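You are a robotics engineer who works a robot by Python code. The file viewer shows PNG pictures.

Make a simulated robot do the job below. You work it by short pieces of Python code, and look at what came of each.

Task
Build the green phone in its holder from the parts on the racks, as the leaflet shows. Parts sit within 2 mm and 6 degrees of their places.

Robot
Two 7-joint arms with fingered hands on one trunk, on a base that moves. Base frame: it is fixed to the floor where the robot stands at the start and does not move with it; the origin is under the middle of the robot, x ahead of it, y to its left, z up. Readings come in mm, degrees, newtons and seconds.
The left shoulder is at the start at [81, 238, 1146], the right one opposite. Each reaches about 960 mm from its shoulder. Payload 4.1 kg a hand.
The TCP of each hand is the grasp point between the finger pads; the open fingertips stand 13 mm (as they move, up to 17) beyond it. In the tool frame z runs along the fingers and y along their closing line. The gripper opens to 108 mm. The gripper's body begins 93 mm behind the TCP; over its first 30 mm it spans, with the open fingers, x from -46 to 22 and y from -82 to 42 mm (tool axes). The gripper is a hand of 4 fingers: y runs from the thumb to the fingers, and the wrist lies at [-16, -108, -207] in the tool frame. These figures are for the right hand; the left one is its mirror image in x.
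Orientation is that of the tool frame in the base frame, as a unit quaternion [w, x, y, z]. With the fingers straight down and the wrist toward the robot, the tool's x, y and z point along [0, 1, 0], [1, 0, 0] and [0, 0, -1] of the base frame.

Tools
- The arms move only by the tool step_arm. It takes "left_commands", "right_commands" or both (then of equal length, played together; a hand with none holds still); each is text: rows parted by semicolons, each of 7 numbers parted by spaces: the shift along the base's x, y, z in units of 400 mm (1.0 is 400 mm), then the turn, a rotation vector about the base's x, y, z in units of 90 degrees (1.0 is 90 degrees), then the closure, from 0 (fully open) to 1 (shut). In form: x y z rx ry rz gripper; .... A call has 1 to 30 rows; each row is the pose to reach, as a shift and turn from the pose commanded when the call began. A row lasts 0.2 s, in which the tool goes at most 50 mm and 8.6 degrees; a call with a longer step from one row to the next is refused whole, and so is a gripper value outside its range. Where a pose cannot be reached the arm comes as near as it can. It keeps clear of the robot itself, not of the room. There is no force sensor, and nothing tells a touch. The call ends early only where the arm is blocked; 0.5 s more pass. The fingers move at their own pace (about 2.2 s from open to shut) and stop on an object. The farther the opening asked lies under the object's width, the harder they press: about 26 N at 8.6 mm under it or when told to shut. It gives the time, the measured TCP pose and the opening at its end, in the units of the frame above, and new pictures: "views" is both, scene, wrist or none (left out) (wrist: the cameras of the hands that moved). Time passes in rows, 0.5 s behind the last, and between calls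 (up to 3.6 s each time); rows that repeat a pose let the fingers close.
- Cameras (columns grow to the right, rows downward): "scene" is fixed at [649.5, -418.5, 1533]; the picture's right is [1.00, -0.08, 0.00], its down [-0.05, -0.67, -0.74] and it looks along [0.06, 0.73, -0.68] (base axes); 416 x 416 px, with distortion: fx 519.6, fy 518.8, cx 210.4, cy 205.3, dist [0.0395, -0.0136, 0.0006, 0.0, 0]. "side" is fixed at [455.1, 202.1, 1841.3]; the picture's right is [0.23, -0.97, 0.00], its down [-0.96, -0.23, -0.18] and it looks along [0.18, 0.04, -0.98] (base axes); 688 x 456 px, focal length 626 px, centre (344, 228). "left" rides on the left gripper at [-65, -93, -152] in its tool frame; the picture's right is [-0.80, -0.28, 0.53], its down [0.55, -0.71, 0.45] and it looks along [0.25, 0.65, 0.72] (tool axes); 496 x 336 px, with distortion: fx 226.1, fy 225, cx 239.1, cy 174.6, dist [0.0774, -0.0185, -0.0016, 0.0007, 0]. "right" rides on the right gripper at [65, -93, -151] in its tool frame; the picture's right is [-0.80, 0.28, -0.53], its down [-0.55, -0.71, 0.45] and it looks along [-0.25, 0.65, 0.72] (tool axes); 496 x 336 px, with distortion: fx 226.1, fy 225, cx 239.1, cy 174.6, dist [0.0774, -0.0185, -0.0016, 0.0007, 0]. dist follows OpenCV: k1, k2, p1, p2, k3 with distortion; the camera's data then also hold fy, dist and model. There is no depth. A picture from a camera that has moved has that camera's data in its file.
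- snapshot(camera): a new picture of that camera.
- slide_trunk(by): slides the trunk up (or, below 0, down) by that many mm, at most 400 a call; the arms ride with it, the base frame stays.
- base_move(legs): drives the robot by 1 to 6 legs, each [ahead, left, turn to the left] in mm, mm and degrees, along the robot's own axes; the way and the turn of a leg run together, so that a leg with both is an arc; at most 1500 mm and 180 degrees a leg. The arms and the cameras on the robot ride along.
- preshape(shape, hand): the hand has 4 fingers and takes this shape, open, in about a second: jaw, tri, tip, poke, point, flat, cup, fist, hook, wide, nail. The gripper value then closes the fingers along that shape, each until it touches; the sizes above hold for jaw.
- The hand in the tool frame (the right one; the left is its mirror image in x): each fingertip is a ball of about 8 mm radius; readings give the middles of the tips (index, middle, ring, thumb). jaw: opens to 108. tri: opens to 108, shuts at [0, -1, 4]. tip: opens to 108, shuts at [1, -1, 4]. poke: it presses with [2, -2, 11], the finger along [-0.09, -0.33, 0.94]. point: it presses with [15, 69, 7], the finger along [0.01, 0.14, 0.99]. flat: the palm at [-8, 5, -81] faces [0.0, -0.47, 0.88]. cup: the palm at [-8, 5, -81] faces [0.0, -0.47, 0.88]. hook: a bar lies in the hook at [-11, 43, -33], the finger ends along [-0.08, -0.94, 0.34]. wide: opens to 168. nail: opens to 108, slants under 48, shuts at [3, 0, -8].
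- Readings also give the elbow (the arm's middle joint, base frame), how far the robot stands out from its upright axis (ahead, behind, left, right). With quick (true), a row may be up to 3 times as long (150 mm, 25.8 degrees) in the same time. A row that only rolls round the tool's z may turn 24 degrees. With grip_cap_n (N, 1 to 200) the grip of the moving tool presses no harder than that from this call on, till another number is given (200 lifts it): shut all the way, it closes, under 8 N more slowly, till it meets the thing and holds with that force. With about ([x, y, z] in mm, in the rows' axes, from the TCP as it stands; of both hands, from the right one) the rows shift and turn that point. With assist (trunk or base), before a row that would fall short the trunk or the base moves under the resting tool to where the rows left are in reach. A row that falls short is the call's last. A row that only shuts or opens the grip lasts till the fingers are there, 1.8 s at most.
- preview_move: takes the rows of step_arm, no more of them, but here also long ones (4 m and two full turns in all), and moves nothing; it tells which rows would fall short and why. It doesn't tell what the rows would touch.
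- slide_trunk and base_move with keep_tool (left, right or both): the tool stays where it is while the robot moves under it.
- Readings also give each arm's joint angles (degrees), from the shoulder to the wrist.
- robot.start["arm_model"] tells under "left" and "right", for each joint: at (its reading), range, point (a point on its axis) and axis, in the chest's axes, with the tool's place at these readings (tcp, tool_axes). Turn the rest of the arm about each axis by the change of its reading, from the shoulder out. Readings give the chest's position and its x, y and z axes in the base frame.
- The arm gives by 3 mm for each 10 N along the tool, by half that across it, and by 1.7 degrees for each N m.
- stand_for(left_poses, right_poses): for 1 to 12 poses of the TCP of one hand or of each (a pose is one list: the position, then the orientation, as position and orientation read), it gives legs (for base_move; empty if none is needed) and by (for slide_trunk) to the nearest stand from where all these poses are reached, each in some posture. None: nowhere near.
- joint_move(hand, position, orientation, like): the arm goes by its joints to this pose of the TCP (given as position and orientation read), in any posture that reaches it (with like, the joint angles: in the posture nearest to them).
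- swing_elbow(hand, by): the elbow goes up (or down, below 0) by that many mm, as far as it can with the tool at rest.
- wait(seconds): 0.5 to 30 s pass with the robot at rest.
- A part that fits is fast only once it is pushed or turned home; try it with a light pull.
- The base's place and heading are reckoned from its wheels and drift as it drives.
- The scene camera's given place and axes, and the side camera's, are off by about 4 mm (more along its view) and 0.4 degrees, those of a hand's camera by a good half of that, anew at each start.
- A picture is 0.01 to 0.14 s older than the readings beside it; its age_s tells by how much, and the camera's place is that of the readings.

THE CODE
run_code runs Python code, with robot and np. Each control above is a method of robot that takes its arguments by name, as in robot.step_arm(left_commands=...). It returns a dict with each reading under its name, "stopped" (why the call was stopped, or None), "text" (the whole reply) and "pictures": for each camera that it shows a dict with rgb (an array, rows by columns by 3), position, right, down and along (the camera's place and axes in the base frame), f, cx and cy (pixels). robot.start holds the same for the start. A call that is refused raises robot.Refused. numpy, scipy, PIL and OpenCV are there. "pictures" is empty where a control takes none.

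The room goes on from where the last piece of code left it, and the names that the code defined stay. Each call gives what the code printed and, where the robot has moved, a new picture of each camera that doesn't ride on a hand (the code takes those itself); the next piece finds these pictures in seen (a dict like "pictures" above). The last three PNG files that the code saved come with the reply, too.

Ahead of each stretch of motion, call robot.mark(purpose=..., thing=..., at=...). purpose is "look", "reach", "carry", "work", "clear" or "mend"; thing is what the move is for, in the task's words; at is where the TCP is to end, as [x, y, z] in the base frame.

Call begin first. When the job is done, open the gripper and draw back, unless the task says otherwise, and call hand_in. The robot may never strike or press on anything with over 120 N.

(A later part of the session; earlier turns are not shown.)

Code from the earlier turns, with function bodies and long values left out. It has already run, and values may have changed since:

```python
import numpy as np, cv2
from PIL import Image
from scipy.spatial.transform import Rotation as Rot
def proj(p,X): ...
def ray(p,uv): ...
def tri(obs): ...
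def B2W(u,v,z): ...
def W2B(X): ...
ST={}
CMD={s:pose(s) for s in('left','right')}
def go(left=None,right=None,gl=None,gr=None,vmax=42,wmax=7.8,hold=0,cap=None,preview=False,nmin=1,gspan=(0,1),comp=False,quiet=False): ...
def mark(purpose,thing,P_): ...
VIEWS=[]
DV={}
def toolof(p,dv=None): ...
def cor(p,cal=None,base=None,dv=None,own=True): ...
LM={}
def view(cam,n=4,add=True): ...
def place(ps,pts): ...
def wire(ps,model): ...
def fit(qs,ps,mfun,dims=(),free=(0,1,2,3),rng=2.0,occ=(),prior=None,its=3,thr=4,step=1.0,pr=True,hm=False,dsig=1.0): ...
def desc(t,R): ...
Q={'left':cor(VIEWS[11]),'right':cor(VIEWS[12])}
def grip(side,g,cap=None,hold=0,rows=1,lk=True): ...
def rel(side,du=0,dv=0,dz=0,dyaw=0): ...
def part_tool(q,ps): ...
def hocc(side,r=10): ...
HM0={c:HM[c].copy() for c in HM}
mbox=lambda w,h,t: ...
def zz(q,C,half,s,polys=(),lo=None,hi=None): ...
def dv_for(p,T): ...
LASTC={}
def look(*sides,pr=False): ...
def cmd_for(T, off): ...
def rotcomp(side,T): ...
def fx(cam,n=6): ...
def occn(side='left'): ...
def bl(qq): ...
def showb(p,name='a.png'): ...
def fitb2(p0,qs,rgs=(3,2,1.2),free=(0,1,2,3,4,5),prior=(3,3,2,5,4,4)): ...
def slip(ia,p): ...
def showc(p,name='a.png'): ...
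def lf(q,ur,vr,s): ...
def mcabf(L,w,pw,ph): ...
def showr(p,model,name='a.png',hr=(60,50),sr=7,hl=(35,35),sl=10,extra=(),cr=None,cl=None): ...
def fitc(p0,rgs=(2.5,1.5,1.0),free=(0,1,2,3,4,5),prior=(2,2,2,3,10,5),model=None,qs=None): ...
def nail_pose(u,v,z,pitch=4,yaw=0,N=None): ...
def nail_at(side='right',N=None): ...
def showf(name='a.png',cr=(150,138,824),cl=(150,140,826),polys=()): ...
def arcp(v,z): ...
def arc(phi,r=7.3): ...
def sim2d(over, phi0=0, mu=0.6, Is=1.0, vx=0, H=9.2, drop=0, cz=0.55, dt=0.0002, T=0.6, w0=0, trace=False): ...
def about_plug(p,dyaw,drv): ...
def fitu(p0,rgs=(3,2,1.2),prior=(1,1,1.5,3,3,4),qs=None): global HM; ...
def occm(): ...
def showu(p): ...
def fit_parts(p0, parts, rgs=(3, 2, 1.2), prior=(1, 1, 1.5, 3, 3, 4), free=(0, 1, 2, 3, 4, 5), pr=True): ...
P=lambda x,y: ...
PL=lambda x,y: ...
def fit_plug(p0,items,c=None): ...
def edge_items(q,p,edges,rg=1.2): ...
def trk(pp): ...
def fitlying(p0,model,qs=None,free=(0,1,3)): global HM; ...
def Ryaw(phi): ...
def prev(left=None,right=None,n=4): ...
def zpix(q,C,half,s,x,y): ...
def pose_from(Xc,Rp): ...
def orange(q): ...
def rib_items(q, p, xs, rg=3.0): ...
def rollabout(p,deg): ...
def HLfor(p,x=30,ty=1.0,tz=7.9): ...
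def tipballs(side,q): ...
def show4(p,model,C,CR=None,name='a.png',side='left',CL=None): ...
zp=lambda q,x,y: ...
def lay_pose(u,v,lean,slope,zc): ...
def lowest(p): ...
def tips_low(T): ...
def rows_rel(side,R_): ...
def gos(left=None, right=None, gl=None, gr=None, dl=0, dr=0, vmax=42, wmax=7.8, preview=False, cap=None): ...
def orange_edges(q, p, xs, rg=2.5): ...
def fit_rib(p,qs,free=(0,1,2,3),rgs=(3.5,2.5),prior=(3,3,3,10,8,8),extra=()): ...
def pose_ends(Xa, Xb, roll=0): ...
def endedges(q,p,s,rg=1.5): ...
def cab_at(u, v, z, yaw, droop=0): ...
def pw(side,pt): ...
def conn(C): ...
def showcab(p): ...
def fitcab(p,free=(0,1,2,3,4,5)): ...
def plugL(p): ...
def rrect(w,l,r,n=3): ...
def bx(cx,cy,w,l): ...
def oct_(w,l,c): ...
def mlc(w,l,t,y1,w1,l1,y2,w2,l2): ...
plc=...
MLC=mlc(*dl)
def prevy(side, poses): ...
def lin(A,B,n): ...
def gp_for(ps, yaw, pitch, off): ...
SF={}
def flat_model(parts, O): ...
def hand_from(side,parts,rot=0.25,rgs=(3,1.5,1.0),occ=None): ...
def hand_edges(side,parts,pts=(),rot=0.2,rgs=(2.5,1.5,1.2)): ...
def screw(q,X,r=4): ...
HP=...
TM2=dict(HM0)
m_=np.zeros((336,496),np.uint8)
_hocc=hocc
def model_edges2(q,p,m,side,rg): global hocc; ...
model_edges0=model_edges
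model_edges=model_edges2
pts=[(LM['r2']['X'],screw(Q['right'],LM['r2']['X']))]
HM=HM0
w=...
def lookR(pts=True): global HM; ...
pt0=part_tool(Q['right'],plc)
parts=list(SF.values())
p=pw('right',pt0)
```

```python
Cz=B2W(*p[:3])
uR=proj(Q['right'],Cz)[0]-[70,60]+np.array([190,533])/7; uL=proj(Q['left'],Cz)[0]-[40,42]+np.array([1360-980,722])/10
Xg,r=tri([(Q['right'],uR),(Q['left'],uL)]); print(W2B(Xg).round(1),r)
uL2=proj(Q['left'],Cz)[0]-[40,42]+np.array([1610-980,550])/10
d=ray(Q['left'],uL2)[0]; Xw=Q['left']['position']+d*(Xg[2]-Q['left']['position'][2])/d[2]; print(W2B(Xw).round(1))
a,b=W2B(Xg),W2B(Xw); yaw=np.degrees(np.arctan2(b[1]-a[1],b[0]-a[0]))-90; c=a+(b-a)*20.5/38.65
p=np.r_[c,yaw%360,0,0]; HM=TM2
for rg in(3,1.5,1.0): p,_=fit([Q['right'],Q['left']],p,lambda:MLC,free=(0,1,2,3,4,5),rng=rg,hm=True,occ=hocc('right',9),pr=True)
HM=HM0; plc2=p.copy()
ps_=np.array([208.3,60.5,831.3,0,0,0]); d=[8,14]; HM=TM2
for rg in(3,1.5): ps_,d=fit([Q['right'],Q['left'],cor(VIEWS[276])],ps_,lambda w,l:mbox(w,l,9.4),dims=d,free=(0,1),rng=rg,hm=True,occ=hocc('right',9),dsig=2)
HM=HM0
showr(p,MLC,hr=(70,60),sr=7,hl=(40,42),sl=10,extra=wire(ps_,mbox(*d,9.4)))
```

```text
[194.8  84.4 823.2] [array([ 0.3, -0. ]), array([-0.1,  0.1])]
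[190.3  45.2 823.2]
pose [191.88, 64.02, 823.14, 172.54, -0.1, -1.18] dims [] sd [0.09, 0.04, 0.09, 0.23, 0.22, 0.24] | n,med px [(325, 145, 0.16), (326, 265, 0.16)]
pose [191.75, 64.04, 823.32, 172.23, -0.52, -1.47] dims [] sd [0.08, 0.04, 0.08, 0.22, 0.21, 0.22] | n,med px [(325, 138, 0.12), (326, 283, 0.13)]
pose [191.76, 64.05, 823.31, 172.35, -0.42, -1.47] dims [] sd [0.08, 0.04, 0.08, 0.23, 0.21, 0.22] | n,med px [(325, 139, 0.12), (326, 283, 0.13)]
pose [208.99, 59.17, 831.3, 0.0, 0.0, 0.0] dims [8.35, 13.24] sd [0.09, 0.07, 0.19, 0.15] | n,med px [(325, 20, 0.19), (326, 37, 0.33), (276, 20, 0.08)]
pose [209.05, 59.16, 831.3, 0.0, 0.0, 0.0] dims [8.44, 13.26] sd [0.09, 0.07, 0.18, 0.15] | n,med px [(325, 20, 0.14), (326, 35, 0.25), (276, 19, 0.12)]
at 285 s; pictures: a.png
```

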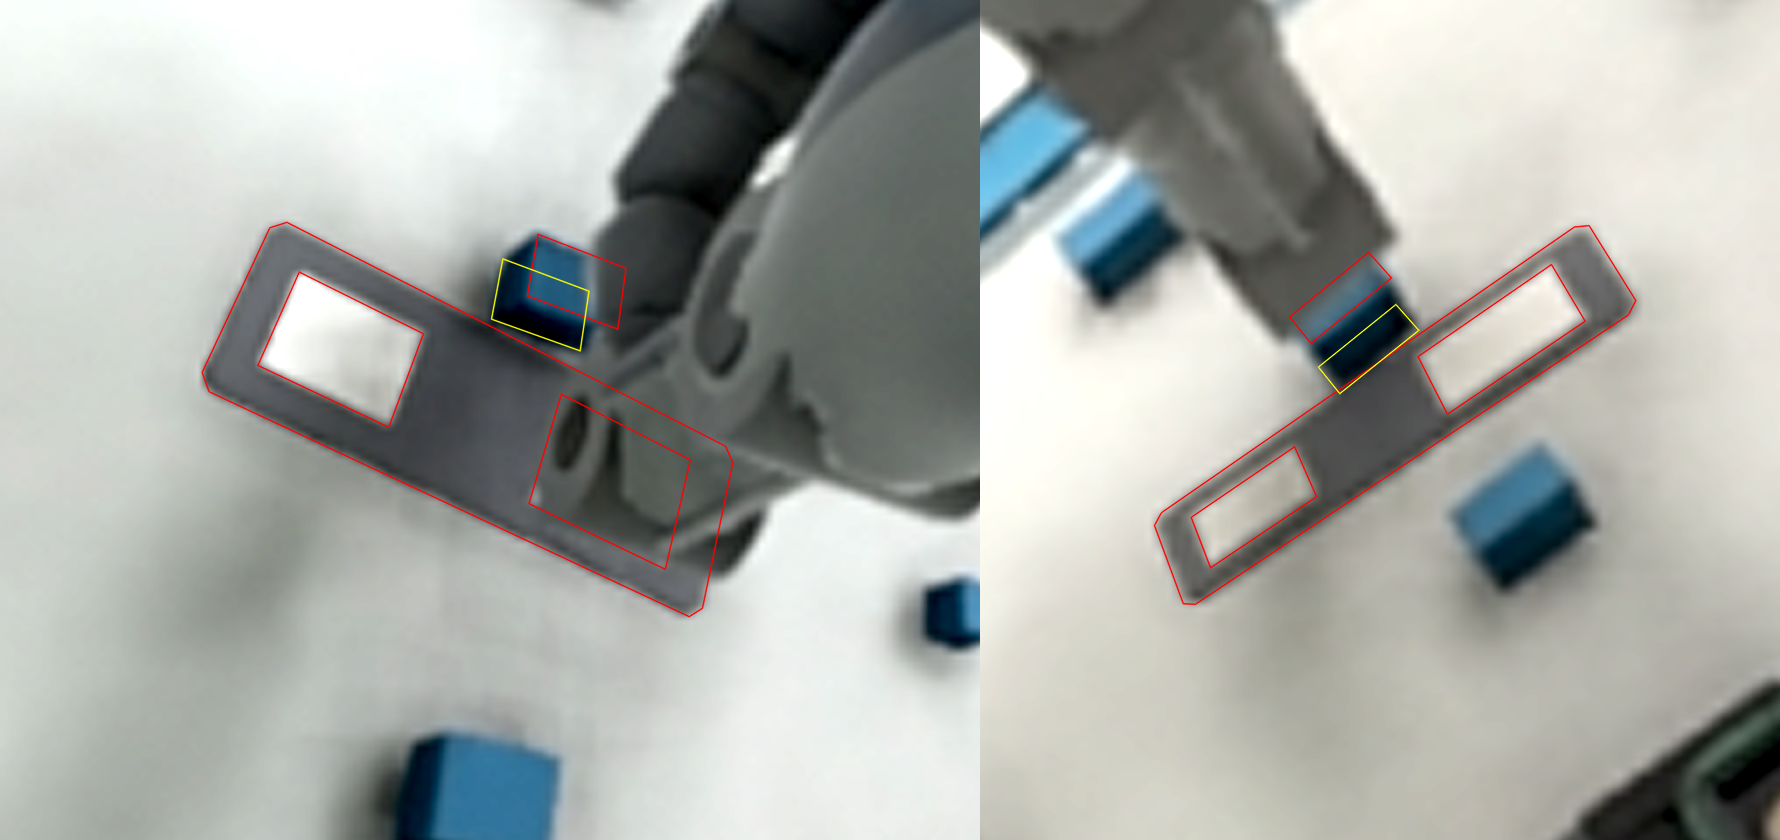

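```python
SF['lc']=(ps_,mbox(8.44,13.26,9.4)); parts=[(plc2,MLC)]+list(SF.values())
P1=W2B(place(plc2,[(0,-16.5,0)])[0]); P1[2]=823.3
G1=gp_for(P1,plc2[3]-270,2.6,(2.0,2.2,2.75)); print(desc(*G1))
mark('mend','lower cover',G1)
off=(-4.6,1.5,-1.0)
W=[(G1[0]+[0,0,17],G1[1]),(G1[0]+[0,0,5],G1[1])]
go(right=[rotcomp('right',cmd_for(w,off)) for w in W],gr=0.78,gspan=(0,0.5),vmax=9,nmin=5,quiet=True)
parts=[(plc2,MLC)]+[SF[k] for k in('a','cab','b','c')]
lookR(); look('left')
print('pinch point in tool',(Q['right']['tool'][1].T@(B2W(*P1)-Q['right']['tool'][0])).round(2))
showr(plc2,MLC,hr=(70,60),sr=7,hl=(40,42),sl=10,extra=wire(*SF['lc']))
```

```text
[191.39, 78.73, 825.95] yaw -97.65 tilt -0.35 -2.58
raw [193.38, 76.56, 830.74] yaw -97.74 tilt -0.23 -2.73 24.3 [1.8, 20.5, -8.1] [-0.2, -19.8, -9.1]
right [190.79, 78.37, 830.79] yaw -97.80 tilt -0.22 -2.71 true-cmd [-5.2  1.1 -1.2] n 15 sd [0.2 0.1 0.4] res [-0.7, -0.2, -1.1, 1.4, -0.4, 0.3, -0.6, 0.4, 0.4, -0.5, -0.3, 0.4, -0.2, 1.4, -0.7]
right [190.9, 78.34, 830.4] yaw -97.82 tilt -0.34 -2.45 true-cmd [-5.1  1.1 -1.6] n 15 sd [0.2 0.1 0.4] res [-0.7, -0.2, -0.3, 1.7, -0.2, 0.1, 0.2, 0.5, 0.5, -0.5, -0.7, 0.5, -0.5, 1.4, -0.5, -1.5, 3.9]
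#328 left [3.41, 158.46, 875.8] yaw -89.58 tilt 0.20 0.19 | true-cmd [-1.59, -1.54, 1.8] open 18.8 [-8.7, 17.4, 4.2] [1.1, -18.6, 3.2] [n 37 med 0.05 sd 0.24 ph [0.4, 0.17, 0.22]]
pinch point in tool [2.5 2.4 7.2]
at 287 s; pictures: scene, side, a.png
```

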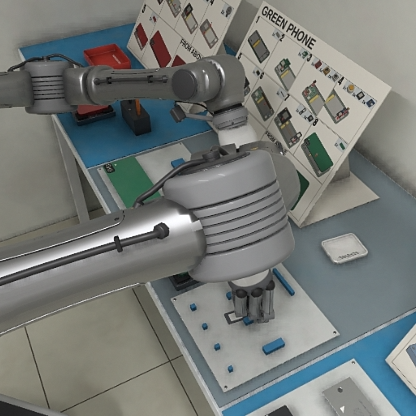

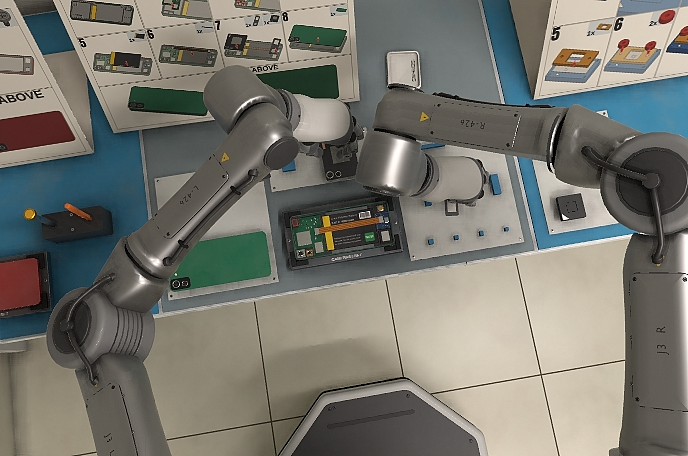

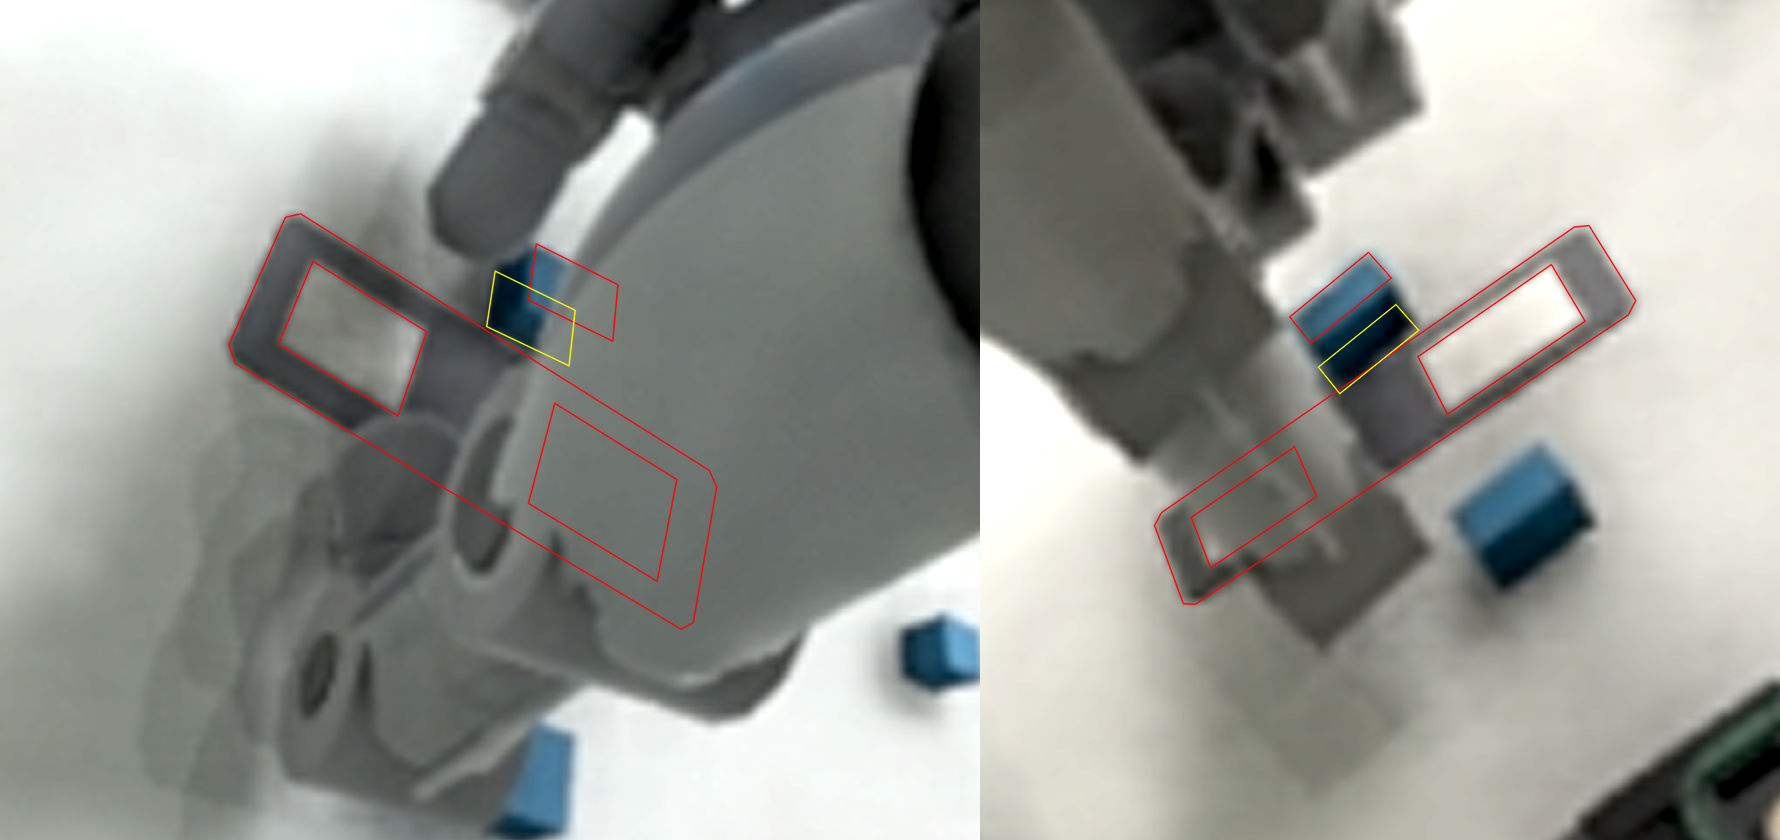

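```python
go(right=[rel('right',0.4,0.3,-5.4)],vmax=4,nmin=2,quiet=True)
lookR(); look('left')
print('pinch point in tool',(Q['right']['tool'][1].T@(B2W(*P1)-Q['right']['tool'][0])).round(2))
showr(plc2,MLC,hr=(50,42),sr=10,hl=(40,42),sl=10,extra=wire(*SF['lc']),cr=P1,cl=P1)
```

```text
raw [193.51, 77.84, 826.66] yaw -97.69 tilt -0.11 -2.77 24.3 [1.8, 20.5, -8.1] [-0.2, -19.8, -9.1]
right [192.0, 79.07, 826.65] yaw -97.69 tilt -0.08 -2.80 true-cmd [-4.4  1.6  0.1] n 14 sd [0.2 0.1 0.3] res [-0.5, 0.0, -0.8, 1.1, -0.5, 0.1, -0.1, 0.1, 0.2, -0.8, 0.1, -0.2, 1.1, -0.9]
right [192.33, 78.95, 826.08] yaw -97.89 tilt -0.30 -2.55 true-cmd [-4.1  1.4 -0.5] n 15 sd [0.2 0.1 0.4] res [-1.0, -0.3, -0.6, 1.8, -0.3, -0.3, -0.0, 0.6, 0.4, -0.5, -0.6, 0.3, -0.6, 1.0, -1.1, -0.2, 4.3]
#330 left [3.44, 158.48, 875.74] yaw -89.59 tilt 0.21 0.19 | true-cmd [-1.56, -1.52, 1.74] open 18.8 [-8.7, 17.4, 4.2] [1.1, -18.6, 3.2] [n 35 med 0.05 sd 0.25 ph [0.4, 0.16, 0.21]]
pinch point in tool [1.7 1.3 2.8]
at 288 s; pictures: scene, side, a.png
```

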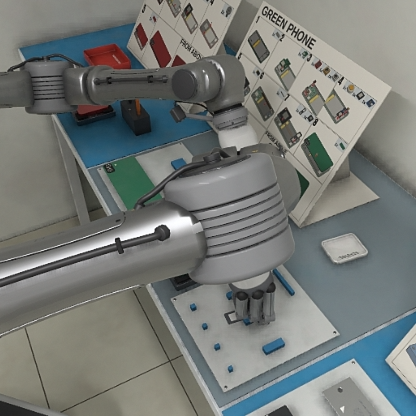

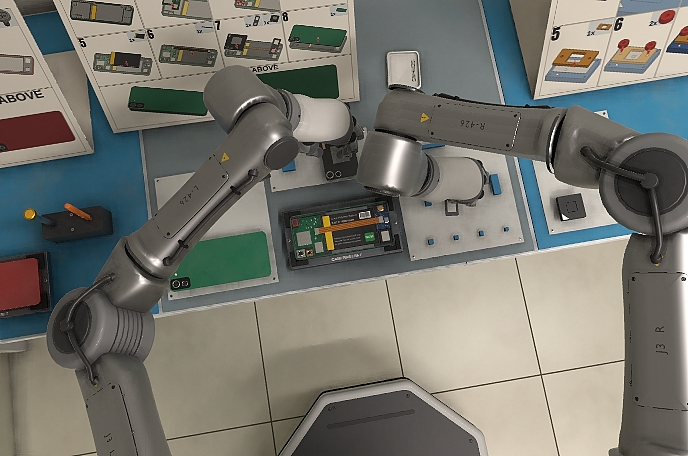

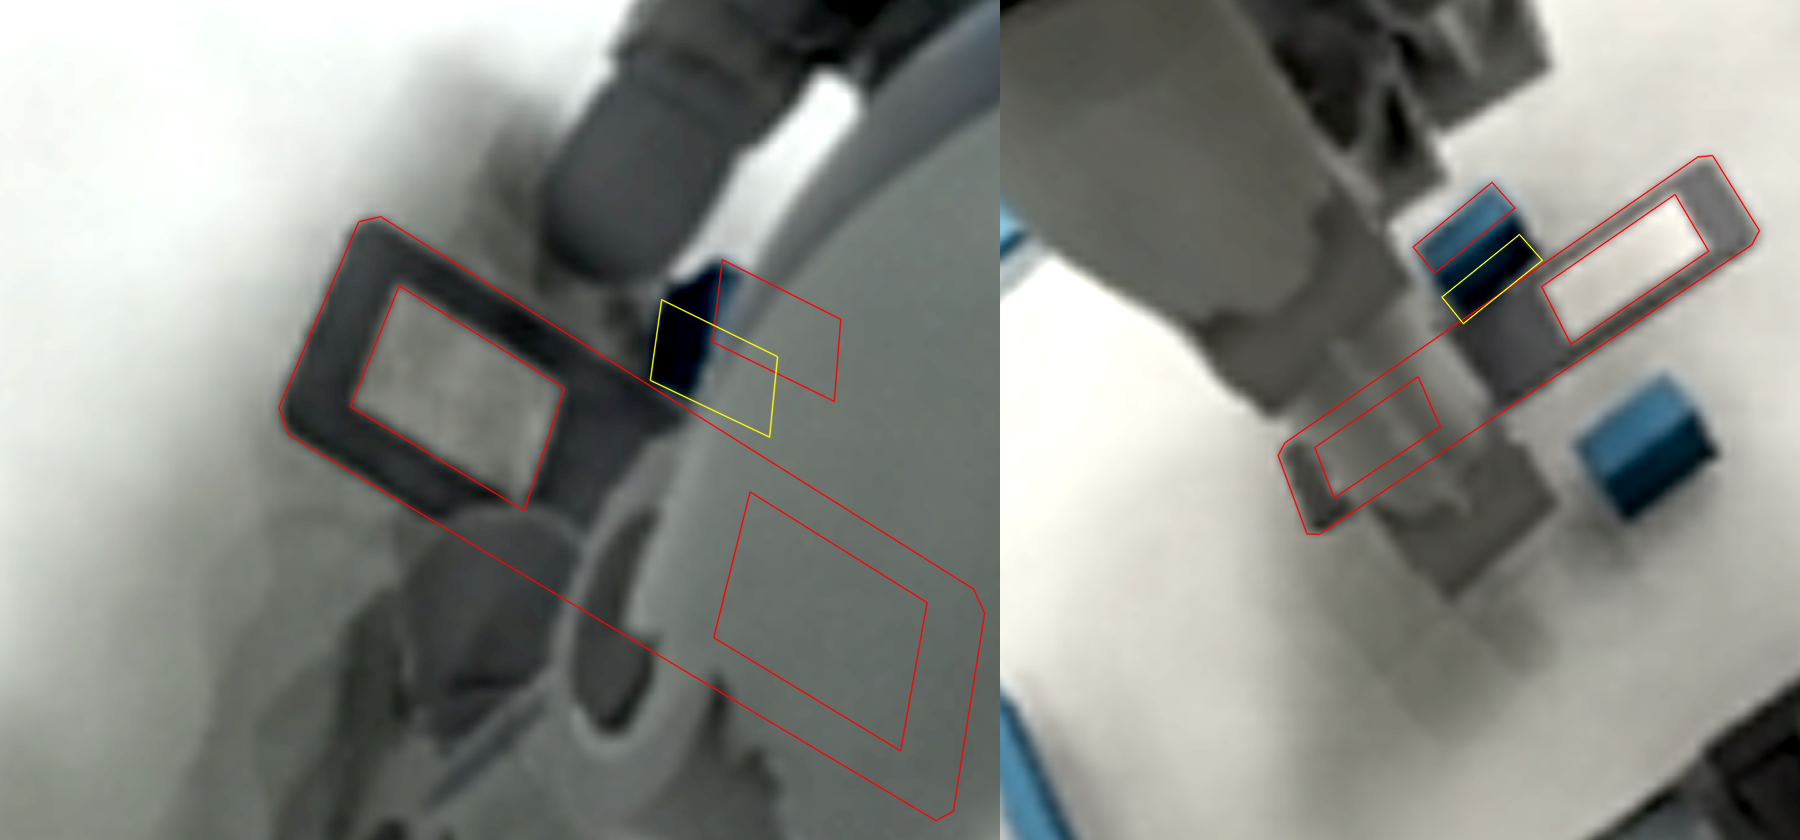

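```python
go(right=[rel('right',-0.2,0,-1.0)],quiet=True)
lookR(False)
grip('right',1.0,cap=5,lk=False)
parts=[SF[k] for k in('a','cab','b','c')]
lookR(False); look('left')
def fitlc(p,rgs=(3,1.5,1.0),qs=None,free=(0,1,2,3,4,5),model=None,occ=None):
    global HM
    HM=TM2
    try:
        for rg in rgs: p,_=fit(qs or [Q['right'],Q['left']],p,lambda:(model or MLC),free=free,rng=rg,hm=True,occ=hocc('right',9) if occ is None else occ,pr=(rg==rgs[-1]))
    finally: HM=HM0
    return p
p=fitlc(plc2.copy()); ptl=part_tool(Q['right'],p); print('pinch pt in tool',(ptl[0]+ptl[1]@[0,-16.5,0]).round(2))
showr(p,MLC,hr=(50,42),sr=10,hl=(40,42),sl=10,cr=P1,cl=P1)
```

```text
raw [193.93, 78.35, 825.69] yaw -97.76 tilt -0.03 -2.74 24.6 [1.8, 20.5, -8.1] [0.1, -19.8, -10.1]
right [191.6, 78.75, 825.42] yaw -97.81 tilt -0.07 -2.70 true-cmd [-4.6  1.2 -0.1] n 15 sd [0.2 0.1 0.4] res [-0.5, -0.2, -1.1, 1.4, -0.4, -0.0, -1.1, 0.4, 0.2, -0.8, -0.3, 0.4, -0.5, 0.9, -1.1]
right [191.59, 78.75, 825.45] yaw -97.82 tilt -0.08 -2.70 true-cmd [-4.6  1.2 -0.1] n 15 sd [0.2 0.1 0.4] res [-0.6, -0.0, -1.3, 1.4, -0.3, -0.0, -1.1, 0.3, 0.3, -0.8, -0.4, 0.5, -0.5, 0.9, -1.0]
raw [193.71, 77.3, 826.55] yaw -97.78 tilt -0.00 -2.67 13.2 [1.4, 15.2, -7.7] [1.5, -15.6, -9.2]
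right [191.44, 78.35, 825.92] yaw -97.82 tilt -0.06 -2.66 true-cmd [-4.8  0.8  0.4] n 12 sd [0.2 0.1 0.4] res [1.1, -0.9, 0.0, -1.0, -0.2, -0.0, -0.4, -0.2, 0.4, -0.4, 0.9, -0.5]
right [191.38, 78.36, 825.96] yaw -97.82 tilt -0.05 -2.67 true-cmd [-4.8  0.8  0.4] n 12 sd [0.2 0.1 0.4] res [1.1, -0.5, -0.1, -0.9, -0.3, 0.1, -0.4, -0.3, 0.3, -0.3, 0.9, -0.3]
#333 left [3.21, 158.28, 875.95] yaw -89.57 tilt 0.22 0.20 | true-cmd [-1.79, -1.72, 1.95] open 18.8 [-8.7, 17.4, 4.2] [1.1, -18.6, 3.2] [n 37 med 0.05 sd 0.24 ph [0.4, 0.19, 0.23]]
pose [192.3, 64.02, 822.62, 173.65, 0.12, -1.81] dims [] sd [0.21, 0.06, 0.18, 0.37, 0.28, 0.29] | n,med px [(332, 89, 0.15), (333, 178, 0.13)]
pinch pt in tool [2.4 2.3 3.4]
at 289 s; pictures: scene, side, a.png
```

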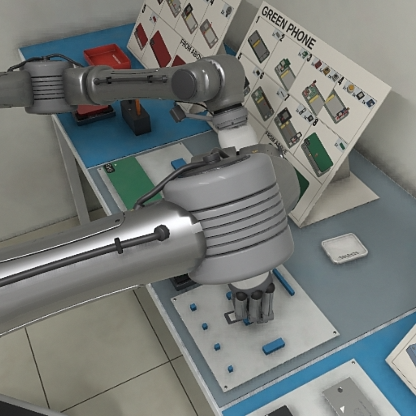

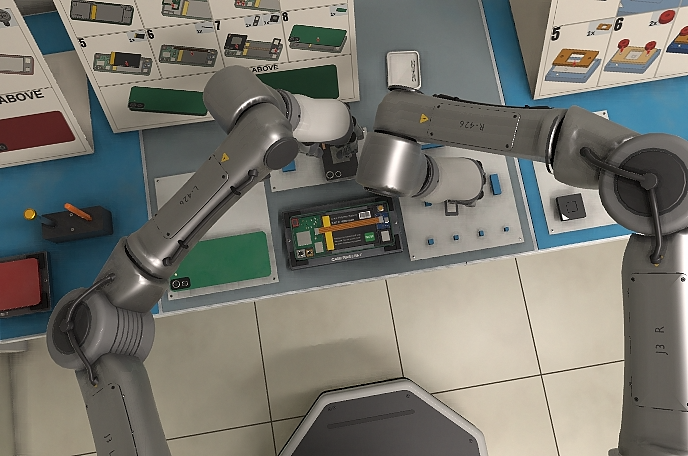

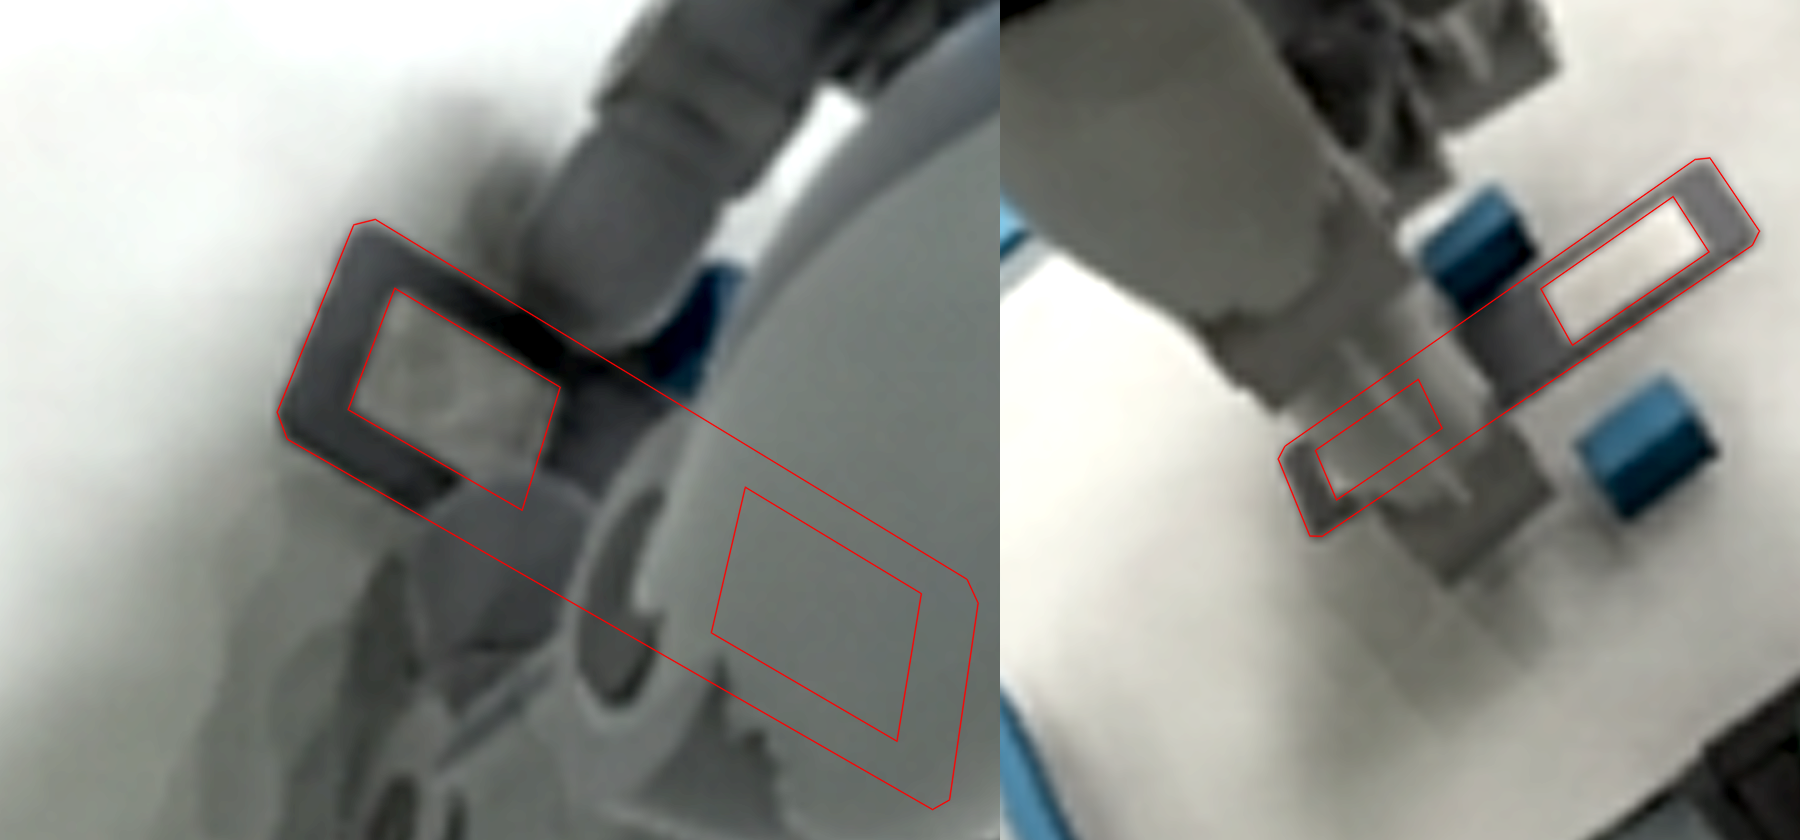

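```python
go(right=[rel('right',0,0.5,3),rel('right',2.0,15,4.5)],vmax=5,nmin=4,quiet=True)
lookR(False); look('left')
p=fitlc(pw('right',ptl),rgs=(4,2,1)); ptl2=part_tool(Q['right'],p); print('pinch pt in tool',(ptl2[0]+ptl2[1]@[0,-16.5,0]).round(2), np.degrees(Rot.from_matrix(ptl2[1]@ptl[1].T).as_rotvec()).round(1))
print([W2B(x).round(1) for x in place(p,[(0,34,0),(0,-34,0)])])
showr(p,MLC,hr=(50,42),sr=10,hl=(40,42),sl=10)
```

```text
raw [195.85, 92.96, 828.6] yaw -97.79 tilt -0.13 -2.73 0.1 [3.1, 6.0, -6.8] [1.6, -7.6, -7.7]
right [193.77, 94.1, 828.87] yaw -97.83 tilt -0.05 -2.72 true-cmd [-4.4  1.6 -1.2] n 13 sd [0.2 0.3 0.6] res [1.6, 0.0, -0.4, -0.2, 0.8, 0.8, -1.4, 2.7, 2.9, -0.4, -0.2, -0.2, 1.1]
right [193.79, 94.08, 828.86] yaw -97.84 tilt -0.05 -2.74 true-cmd [-4.4  1.6 -1.2] n 13 sd [0.2 0.3 0.6] res [1.7, -0.2, -0.3, -0.2, 0.8, 0.8, -1.2, 2.7, 3.1, -0.5, -0.3, -0.1, 1.1]
#335 left [3.41, 158.46, 875.72] yaw -89.58 tilt 0.20 0.18 | true-cmd [-1.59, -1.54, 1.72] open 18.8 [-8.7, 17.4, 4.2] [1.1, -18.6, 3.2] [n 37 med 0.06 sd 0.24 ph [0.4, 0.18, 0.22]]
pose [195.92, 77.62, 823.02, 166.59, 3.31, -7.37] dims [] sd [0.77, 0.17, 0.57, 1.6, 1.41, 0.76] | n,med px [(334, 26, 0.36), (335, 110, 0.4)]
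pinch pt in tool [0.3 5.7 4.7] [-4.7  4.1  7.1]
[array([188.2,  44.6, 820.1]), array([203.6, 110.6, 825.9])]
at 291 s; pictures: scene, side, a.png
```

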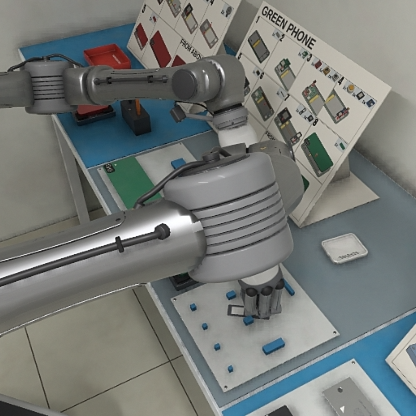

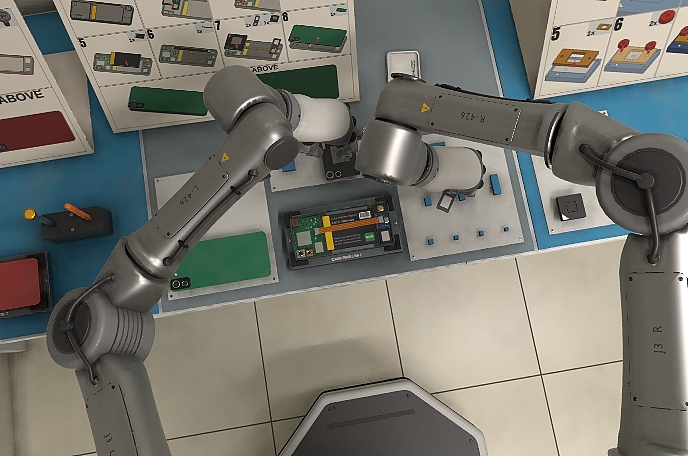

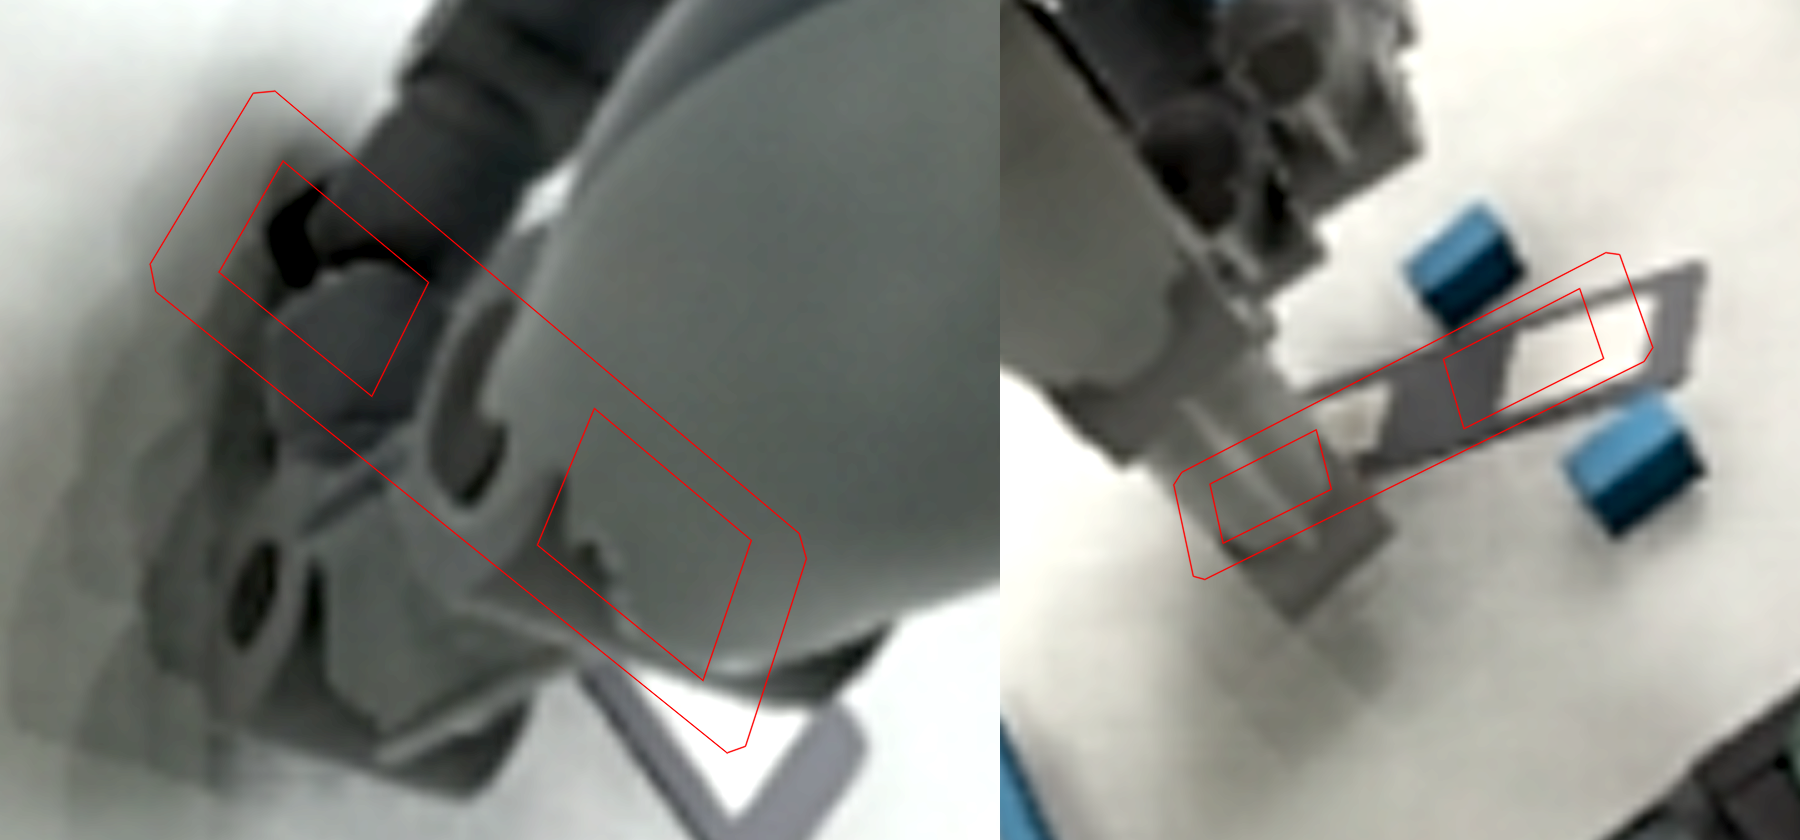

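```python
sd=fx('side',8); sc=fx('scene',8)
Cz=B2W(*p[:3])
def onz(q,uv,z): d=ray(q,uv)[0]; return W2B(q['position']+d*(z-q['position'][2])/d[2])
a=onz(Q['left'],proj(Q['left'],Cz)[0]-[40,42]+np.array([578,358])/10,823.0); b=onz(Q['left'],proj(Q['left'],Cz)[0]-[40,42]+np.array([385,415])/10,823.0); print(a,b)
yaw=np.degrees(np.arctan2(a[1]-b[1],a[0]-b[0]))-90; dv_=(a-b)/np.linalg.norm(a-b); c=a-dv_*18.14
p=np.r_[c,yaw%360,0,0]; print(p)
p=fitlc(p,rgs=(4,2,1.2),qs=[Q['left'],sd,sc],free=(0,1,3)); p=fitlc(p,rgs=(1.5,1.0),qs=[Q['left'],sd,sc,Q['right']],free=(0,1,2,3)); plc3=p.copy()
Cz=B2W(*p[:3])
Image.fromarray(np.hstack([zz(Q['left'],Cz,(36,30),9,wire(p,MLC)),zz(sd,Cz,(30,30),9,wire(p,MLC)),zz(sc,Cz,(30,30),9,wire(p,MLC))])).save('a.png')
ims=[]
for i,j in((263,264),(261,262),(315,316),(311,312),(297,298),(293,294)):
    qo=cor(VIEWS[j]); ims.append(zz(cor(VIEWS[i]),qo['tool'][0],(20,20),15))
Image.fromarray(np.vstack([np.hstack(ims[:3]),np.hstack(ims[3:])])).save('b.png')
```

```text
[181.8  54.8 823. ] [199.1  78.8 823. ]
[192.4  69.5 823.  144.3   0.    0. ]
pose [192.91, 69.37, 823.0, 145.05, 0.0, 0.0] dims [] sd [0.04, 0.04, 0.13] | n,med px [(335, 214, 0.13), (None, 164, 0.12), (None, 196, 0.13)]
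pose [192.88, 69.36, 822.94, 145.0, 0.0, 0.0] dims [] sd [0.04, 0.04, 0.04, 0.12] | n,med px [(335, 215, 0.13), (None, 165, 0.12), (None, 194, 0.13), (334, 41, 0.14)]
at 291 s; pictures: a.png, b.png
```

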